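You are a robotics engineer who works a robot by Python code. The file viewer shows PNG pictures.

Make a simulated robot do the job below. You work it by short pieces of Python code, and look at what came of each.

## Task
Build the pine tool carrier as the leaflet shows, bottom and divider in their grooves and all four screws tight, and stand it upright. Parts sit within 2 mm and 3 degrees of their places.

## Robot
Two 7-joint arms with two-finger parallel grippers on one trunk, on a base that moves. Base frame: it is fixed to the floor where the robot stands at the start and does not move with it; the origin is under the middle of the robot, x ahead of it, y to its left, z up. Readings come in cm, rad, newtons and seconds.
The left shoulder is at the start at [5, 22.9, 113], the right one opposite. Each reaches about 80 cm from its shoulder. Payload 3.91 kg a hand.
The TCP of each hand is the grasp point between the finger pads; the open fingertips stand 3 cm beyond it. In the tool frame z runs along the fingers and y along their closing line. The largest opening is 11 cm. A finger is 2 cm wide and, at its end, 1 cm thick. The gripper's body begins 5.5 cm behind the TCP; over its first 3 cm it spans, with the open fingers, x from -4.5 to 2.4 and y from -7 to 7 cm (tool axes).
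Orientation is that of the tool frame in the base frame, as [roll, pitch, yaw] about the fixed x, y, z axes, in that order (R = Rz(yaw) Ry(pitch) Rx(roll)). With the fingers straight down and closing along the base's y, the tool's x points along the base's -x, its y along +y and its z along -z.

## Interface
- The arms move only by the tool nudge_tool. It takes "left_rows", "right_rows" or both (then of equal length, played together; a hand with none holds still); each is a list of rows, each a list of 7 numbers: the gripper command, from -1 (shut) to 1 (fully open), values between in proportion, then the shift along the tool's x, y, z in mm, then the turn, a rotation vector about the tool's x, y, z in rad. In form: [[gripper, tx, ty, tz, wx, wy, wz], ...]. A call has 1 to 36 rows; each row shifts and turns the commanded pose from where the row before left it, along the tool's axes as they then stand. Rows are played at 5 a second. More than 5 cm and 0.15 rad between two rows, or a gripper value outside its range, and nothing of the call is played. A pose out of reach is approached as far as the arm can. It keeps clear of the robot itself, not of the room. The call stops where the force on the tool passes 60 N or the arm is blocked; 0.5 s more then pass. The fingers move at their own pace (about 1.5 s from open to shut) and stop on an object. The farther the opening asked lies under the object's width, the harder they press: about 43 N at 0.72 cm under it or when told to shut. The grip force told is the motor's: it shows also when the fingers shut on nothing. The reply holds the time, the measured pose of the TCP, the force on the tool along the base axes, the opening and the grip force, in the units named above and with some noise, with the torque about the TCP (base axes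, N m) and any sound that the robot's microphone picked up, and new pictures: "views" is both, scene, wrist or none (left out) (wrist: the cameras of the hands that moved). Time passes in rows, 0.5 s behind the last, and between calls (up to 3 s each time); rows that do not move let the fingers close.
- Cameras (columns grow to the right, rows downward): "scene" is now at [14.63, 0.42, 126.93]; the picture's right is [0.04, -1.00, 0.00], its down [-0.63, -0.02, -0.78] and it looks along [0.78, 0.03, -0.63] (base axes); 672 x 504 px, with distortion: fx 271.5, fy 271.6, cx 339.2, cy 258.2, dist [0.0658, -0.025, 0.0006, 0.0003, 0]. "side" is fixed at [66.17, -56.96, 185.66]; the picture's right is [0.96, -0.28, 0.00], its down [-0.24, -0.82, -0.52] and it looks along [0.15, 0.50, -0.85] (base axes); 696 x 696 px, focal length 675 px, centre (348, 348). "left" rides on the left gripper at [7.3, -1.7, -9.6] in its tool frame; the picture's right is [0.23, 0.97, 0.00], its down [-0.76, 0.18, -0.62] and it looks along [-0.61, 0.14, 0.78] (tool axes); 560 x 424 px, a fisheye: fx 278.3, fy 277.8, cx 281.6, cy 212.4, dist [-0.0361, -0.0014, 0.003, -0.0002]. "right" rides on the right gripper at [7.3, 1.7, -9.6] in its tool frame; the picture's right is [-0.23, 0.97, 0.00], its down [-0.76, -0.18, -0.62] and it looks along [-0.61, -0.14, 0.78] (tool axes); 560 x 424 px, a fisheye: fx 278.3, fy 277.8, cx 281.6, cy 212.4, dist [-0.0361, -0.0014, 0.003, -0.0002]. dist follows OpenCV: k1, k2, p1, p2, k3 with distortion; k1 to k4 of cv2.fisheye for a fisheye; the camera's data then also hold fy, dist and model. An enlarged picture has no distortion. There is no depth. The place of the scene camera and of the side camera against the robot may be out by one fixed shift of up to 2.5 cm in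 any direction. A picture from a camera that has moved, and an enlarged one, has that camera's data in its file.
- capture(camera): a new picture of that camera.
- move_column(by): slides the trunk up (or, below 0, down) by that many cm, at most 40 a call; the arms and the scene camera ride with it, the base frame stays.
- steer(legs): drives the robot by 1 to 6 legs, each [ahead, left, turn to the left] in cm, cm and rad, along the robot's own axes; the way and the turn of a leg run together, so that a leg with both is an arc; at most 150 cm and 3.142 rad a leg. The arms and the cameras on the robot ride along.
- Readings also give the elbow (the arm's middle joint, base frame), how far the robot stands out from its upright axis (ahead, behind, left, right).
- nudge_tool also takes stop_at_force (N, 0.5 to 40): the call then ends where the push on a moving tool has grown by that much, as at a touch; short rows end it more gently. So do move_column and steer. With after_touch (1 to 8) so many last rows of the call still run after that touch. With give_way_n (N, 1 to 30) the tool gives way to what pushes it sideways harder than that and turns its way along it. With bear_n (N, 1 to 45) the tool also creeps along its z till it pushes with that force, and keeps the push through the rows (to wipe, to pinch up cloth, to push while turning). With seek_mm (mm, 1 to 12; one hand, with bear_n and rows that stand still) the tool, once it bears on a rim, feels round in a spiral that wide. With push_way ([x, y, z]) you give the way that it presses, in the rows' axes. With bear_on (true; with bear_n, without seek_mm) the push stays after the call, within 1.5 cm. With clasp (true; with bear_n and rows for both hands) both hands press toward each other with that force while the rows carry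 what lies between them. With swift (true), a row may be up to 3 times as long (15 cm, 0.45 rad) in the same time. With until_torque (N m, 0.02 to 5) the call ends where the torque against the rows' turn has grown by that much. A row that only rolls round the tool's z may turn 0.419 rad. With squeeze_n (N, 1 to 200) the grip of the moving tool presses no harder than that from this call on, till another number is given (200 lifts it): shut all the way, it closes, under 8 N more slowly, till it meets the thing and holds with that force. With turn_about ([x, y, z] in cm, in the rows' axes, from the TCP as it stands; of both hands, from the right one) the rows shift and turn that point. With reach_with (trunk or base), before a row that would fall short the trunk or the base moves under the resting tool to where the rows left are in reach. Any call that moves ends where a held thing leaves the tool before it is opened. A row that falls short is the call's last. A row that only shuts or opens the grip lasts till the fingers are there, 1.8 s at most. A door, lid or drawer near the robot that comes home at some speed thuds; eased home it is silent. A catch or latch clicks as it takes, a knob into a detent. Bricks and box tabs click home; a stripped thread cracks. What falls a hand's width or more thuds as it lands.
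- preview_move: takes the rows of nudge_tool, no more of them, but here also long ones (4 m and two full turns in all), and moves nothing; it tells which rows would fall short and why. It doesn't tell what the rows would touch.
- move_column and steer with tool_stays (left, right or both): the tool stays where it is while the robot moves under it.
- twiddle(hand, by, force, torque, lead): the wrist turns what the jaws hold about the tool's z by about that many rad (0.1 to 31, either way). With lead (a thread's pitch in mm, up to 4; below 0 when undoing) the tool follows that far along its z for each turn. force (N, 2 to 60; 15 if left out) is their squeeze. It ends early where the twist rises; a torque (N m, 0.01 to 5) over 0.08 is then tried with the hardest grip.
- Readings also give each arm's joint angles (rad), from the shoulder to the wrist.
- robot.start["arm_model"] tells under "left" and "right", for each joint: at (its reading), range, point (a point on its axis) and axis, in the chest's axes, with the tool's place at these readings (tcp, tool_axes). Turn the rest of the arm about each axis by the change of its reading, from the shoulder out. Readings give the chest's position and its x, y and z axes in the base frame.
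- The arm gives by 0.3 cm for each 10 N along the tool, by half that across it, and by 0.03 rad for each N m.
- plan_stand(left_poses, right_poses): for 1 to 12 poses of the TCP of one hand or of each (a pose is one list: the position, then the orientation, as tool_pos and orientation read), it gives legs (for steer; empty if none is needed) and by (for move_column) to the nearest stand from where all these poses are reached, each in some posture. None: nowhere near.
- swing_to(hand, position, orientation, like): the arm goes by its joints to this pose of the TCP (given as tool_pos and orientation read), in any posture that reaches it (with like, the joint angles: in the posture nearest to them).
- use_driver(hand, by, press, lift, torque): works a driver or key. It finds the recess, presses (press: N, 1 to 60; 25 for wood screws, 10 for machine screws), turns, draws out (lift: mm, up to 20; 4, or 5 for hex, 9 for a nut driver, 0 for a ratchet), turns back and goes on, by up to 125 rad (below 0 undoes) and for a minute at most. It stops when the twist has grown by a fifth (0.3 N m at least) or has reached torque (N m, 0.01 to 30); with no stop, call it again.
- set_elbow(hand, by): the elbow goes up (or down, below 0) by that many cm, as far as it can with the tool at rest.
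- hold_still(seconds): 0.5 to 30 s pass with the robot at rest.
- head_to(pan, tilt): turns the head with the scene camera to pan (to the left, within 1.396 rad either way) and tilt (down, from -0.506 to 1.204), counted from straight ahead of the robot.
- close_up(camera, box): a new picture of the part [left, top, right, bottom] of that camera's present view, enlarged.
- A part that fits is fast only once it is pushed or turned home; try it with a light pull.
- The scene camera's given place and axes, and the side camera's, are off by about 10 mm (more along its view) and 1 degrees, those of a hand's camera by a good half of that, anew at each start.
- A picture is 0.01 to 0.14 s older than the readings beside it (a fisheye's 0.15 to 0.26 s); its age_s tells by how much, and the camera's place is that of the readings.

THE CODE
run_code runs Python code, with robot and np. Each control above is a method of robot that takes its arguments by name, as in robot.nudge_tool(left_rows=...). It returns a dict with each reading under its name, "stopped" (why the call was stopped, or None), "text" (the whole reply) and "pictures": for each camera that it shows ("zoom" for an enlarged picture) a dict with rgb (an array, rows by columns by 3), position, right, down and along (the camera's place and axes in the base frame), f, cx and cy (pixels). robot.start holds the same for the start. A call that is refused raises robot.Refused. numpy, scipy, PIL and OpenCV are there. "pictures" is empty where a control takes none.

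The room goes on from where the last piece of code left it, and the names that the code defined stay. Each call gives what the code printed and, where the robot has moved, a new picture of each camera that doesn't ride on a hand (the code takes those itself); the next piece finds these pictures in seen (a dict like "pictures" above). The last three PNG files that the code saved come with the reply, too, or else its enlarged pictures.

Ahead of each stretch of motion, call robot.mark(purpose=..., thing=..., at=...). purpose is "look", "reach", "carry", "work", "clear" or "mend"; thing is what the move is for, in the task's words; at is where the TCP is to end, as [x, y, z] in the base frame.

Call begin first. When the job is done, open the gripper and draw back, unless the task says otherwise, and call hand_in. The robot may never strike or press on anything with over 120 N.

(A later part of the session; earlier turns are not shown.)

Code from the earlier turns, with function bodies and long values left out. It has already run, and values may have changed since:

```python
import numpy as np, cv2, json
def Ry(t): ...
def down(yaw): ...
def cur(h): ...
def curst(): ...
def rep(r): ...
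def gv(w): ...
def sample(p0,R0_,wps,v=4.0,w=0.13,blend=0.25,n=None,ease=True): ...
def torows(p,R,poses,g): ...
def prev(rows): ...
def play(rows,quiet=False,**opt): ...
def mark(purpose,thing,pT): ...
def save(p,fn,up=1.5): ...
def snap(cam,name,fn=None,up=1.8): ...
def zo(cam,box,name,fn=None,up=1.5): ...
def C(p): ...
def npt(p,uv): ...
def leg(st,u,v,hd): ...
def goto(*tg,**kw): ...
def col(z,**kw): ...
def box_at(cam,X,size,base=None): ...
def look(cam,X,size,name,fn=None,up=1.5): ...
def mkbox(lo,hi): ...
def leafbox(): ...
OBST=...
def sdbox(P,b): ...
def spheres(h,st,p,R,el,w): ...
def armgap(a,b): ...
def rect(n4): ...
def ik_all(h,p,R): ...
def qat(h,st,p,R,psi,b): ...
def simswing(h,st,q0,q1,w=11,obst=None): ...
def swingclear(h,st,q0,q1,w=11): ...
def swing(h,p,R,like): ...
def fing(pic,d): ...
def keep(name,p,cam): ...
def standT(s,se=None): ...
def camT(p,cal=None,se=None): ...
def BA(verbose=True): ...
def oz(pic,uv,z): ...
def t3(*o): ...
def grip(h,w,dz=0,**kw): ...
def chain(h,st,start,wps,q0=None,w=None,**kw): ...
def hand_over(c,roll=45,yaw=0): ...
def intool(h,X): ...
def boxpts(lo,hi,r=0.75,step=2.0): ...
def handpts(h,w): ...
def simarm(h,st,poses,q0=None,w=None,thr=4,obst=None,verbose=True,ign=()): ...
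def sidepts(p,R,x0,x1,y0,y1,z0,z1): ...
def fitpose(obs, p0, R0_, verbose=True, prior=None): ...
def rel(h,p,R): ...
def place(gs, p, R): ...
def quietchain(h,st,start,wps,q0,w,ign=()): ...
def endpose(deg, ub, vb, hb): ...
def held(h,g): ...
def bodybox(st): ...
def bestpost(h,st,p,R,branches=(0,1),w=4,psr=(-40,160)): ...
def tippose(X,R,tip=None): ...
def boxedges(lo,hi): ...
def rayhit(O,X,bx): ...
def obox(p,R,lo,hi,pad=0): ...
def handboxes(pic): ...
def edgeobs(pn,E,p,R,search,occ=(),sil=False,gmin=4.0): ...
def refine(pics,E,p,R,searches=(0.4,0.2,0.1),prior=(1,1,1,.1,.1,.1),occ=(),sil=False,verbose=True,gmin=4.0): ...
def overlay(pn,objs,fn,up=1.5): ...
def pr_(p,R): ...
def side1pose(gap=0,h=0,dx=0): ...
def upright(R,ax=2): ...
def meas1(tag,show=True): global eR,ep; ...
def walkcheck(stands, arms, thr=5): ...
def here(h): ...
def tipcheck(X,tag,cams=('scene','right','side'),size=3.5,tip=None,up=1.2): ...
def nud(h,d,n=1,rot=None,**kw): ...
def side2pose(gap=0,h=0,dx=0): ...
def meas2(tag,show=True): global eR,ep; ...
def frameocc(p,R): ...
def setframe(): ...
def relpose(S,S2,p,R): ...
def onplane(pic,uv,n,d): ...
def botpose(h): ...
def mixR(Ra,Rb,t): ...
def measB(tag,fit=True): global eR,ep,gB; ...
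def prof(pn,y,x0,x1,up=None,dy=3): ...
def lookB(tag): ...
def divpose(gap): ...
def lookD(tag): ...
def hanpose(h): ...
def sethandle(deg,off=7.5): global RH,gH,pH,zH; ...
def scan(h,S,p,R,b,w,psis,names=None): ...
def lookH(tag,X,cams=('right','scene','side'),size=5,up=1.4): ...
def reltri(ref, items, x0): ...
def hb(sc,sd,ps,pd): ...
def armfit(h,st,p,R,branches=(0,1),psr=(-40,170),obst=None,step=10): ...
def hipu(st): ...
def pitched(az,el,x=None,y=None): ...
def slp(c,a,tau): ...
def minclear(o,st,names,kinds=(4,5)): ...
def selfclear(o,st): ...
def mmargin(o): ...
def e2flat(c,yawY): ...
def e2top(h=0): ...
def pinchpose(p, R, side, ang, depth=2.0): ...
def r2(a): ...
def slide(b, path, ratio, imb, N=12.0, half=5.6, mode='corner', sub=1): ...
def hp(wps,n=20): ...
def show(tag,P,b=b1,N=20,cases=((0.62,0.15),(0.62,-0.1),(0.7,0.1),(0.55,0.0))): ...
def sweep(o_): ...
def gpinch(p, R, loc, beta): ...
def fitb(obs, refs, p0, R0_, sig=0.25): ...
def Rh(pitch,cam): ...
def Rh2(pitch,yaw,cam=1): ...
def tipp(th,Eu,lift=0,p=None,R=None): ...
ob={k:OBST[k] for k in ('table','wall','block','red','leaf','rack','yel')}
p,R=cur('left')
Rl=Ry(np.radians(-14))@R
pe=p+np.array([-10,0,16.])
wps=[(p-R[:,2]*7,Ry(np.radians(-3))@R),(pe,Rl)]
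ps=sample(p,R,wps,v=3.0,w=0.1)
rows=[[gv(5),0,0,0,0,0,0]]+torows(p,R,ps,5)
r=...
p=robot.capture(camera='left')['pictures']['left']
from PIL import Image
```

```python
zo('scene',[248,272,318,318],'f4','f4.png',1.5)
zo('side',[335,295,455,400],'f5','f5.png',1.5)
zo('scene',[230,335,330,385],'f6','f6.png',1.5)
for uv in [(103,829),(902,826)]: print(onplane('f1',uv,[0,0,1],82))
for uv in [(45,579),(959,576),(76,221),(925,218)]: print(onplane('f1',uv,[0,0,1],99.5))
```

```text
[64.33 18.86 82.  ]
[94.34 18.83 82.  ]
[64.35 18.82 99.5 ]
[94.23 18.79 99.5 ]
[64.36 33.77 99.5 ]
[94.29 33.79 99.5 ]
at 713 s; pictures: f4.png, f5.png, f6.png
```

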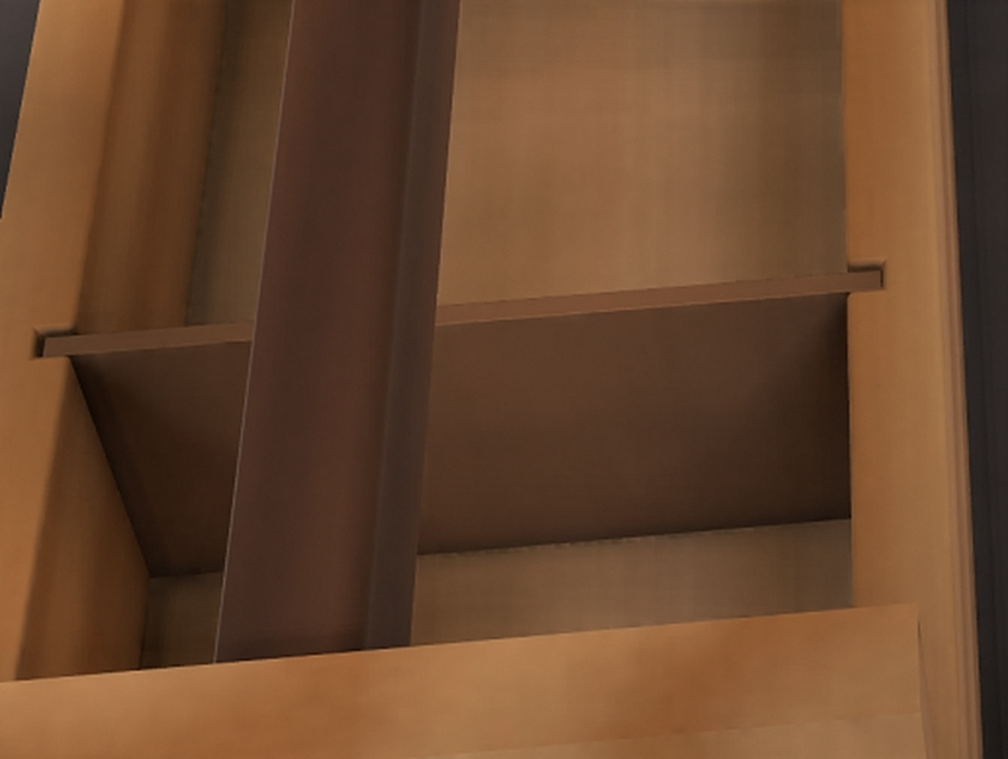

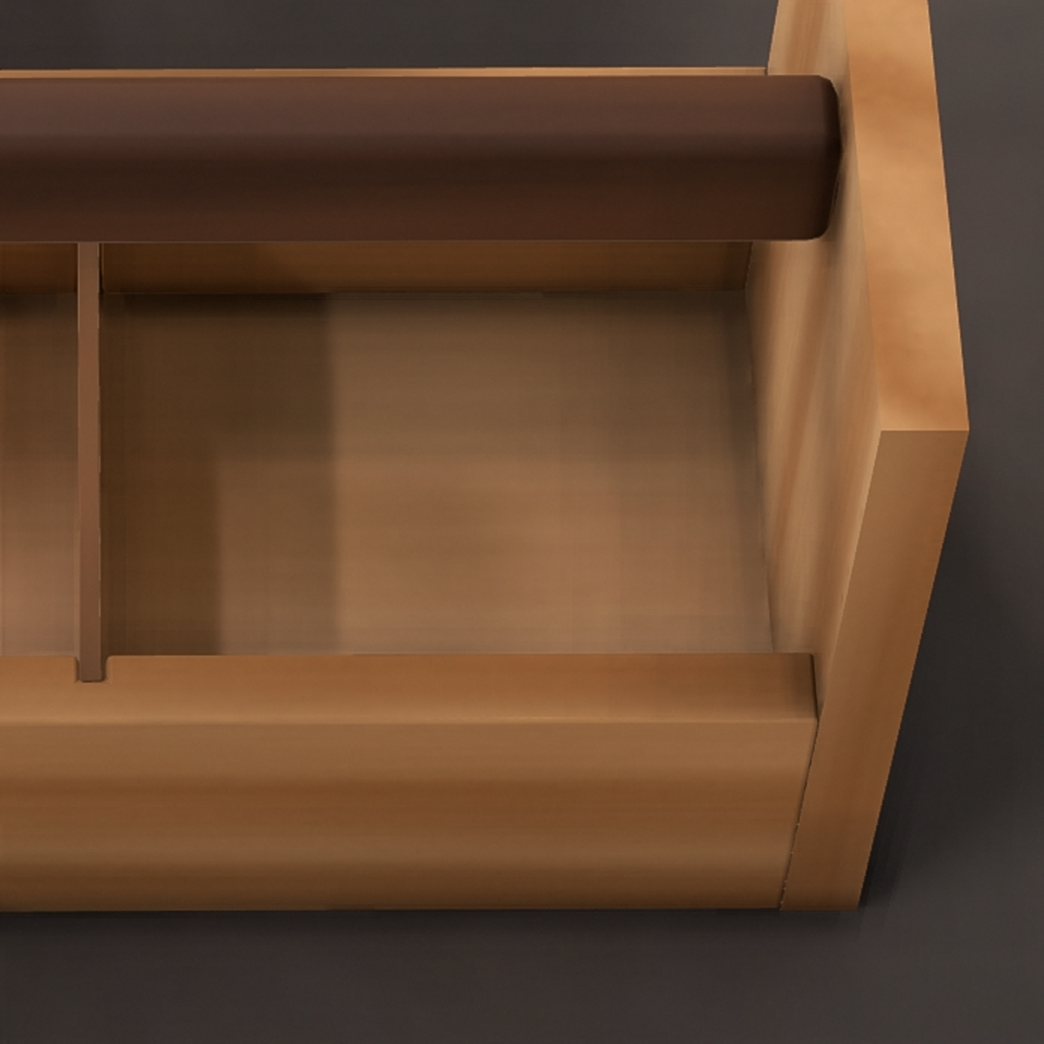

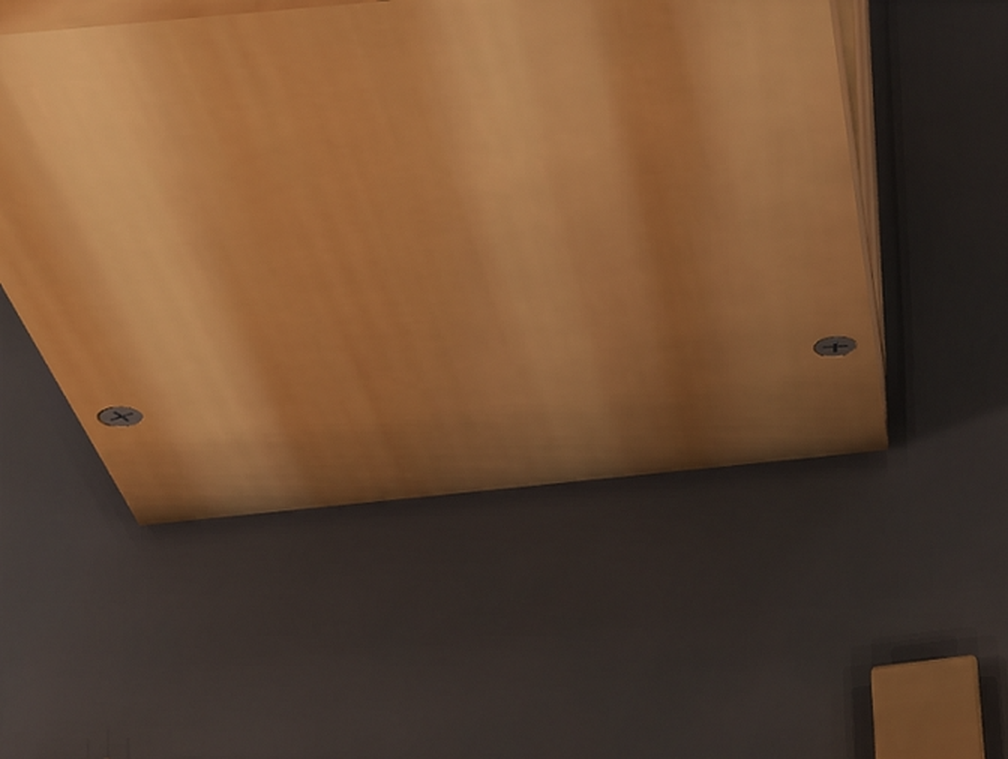

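Request:
hand_in()

```text
Handed in.
```

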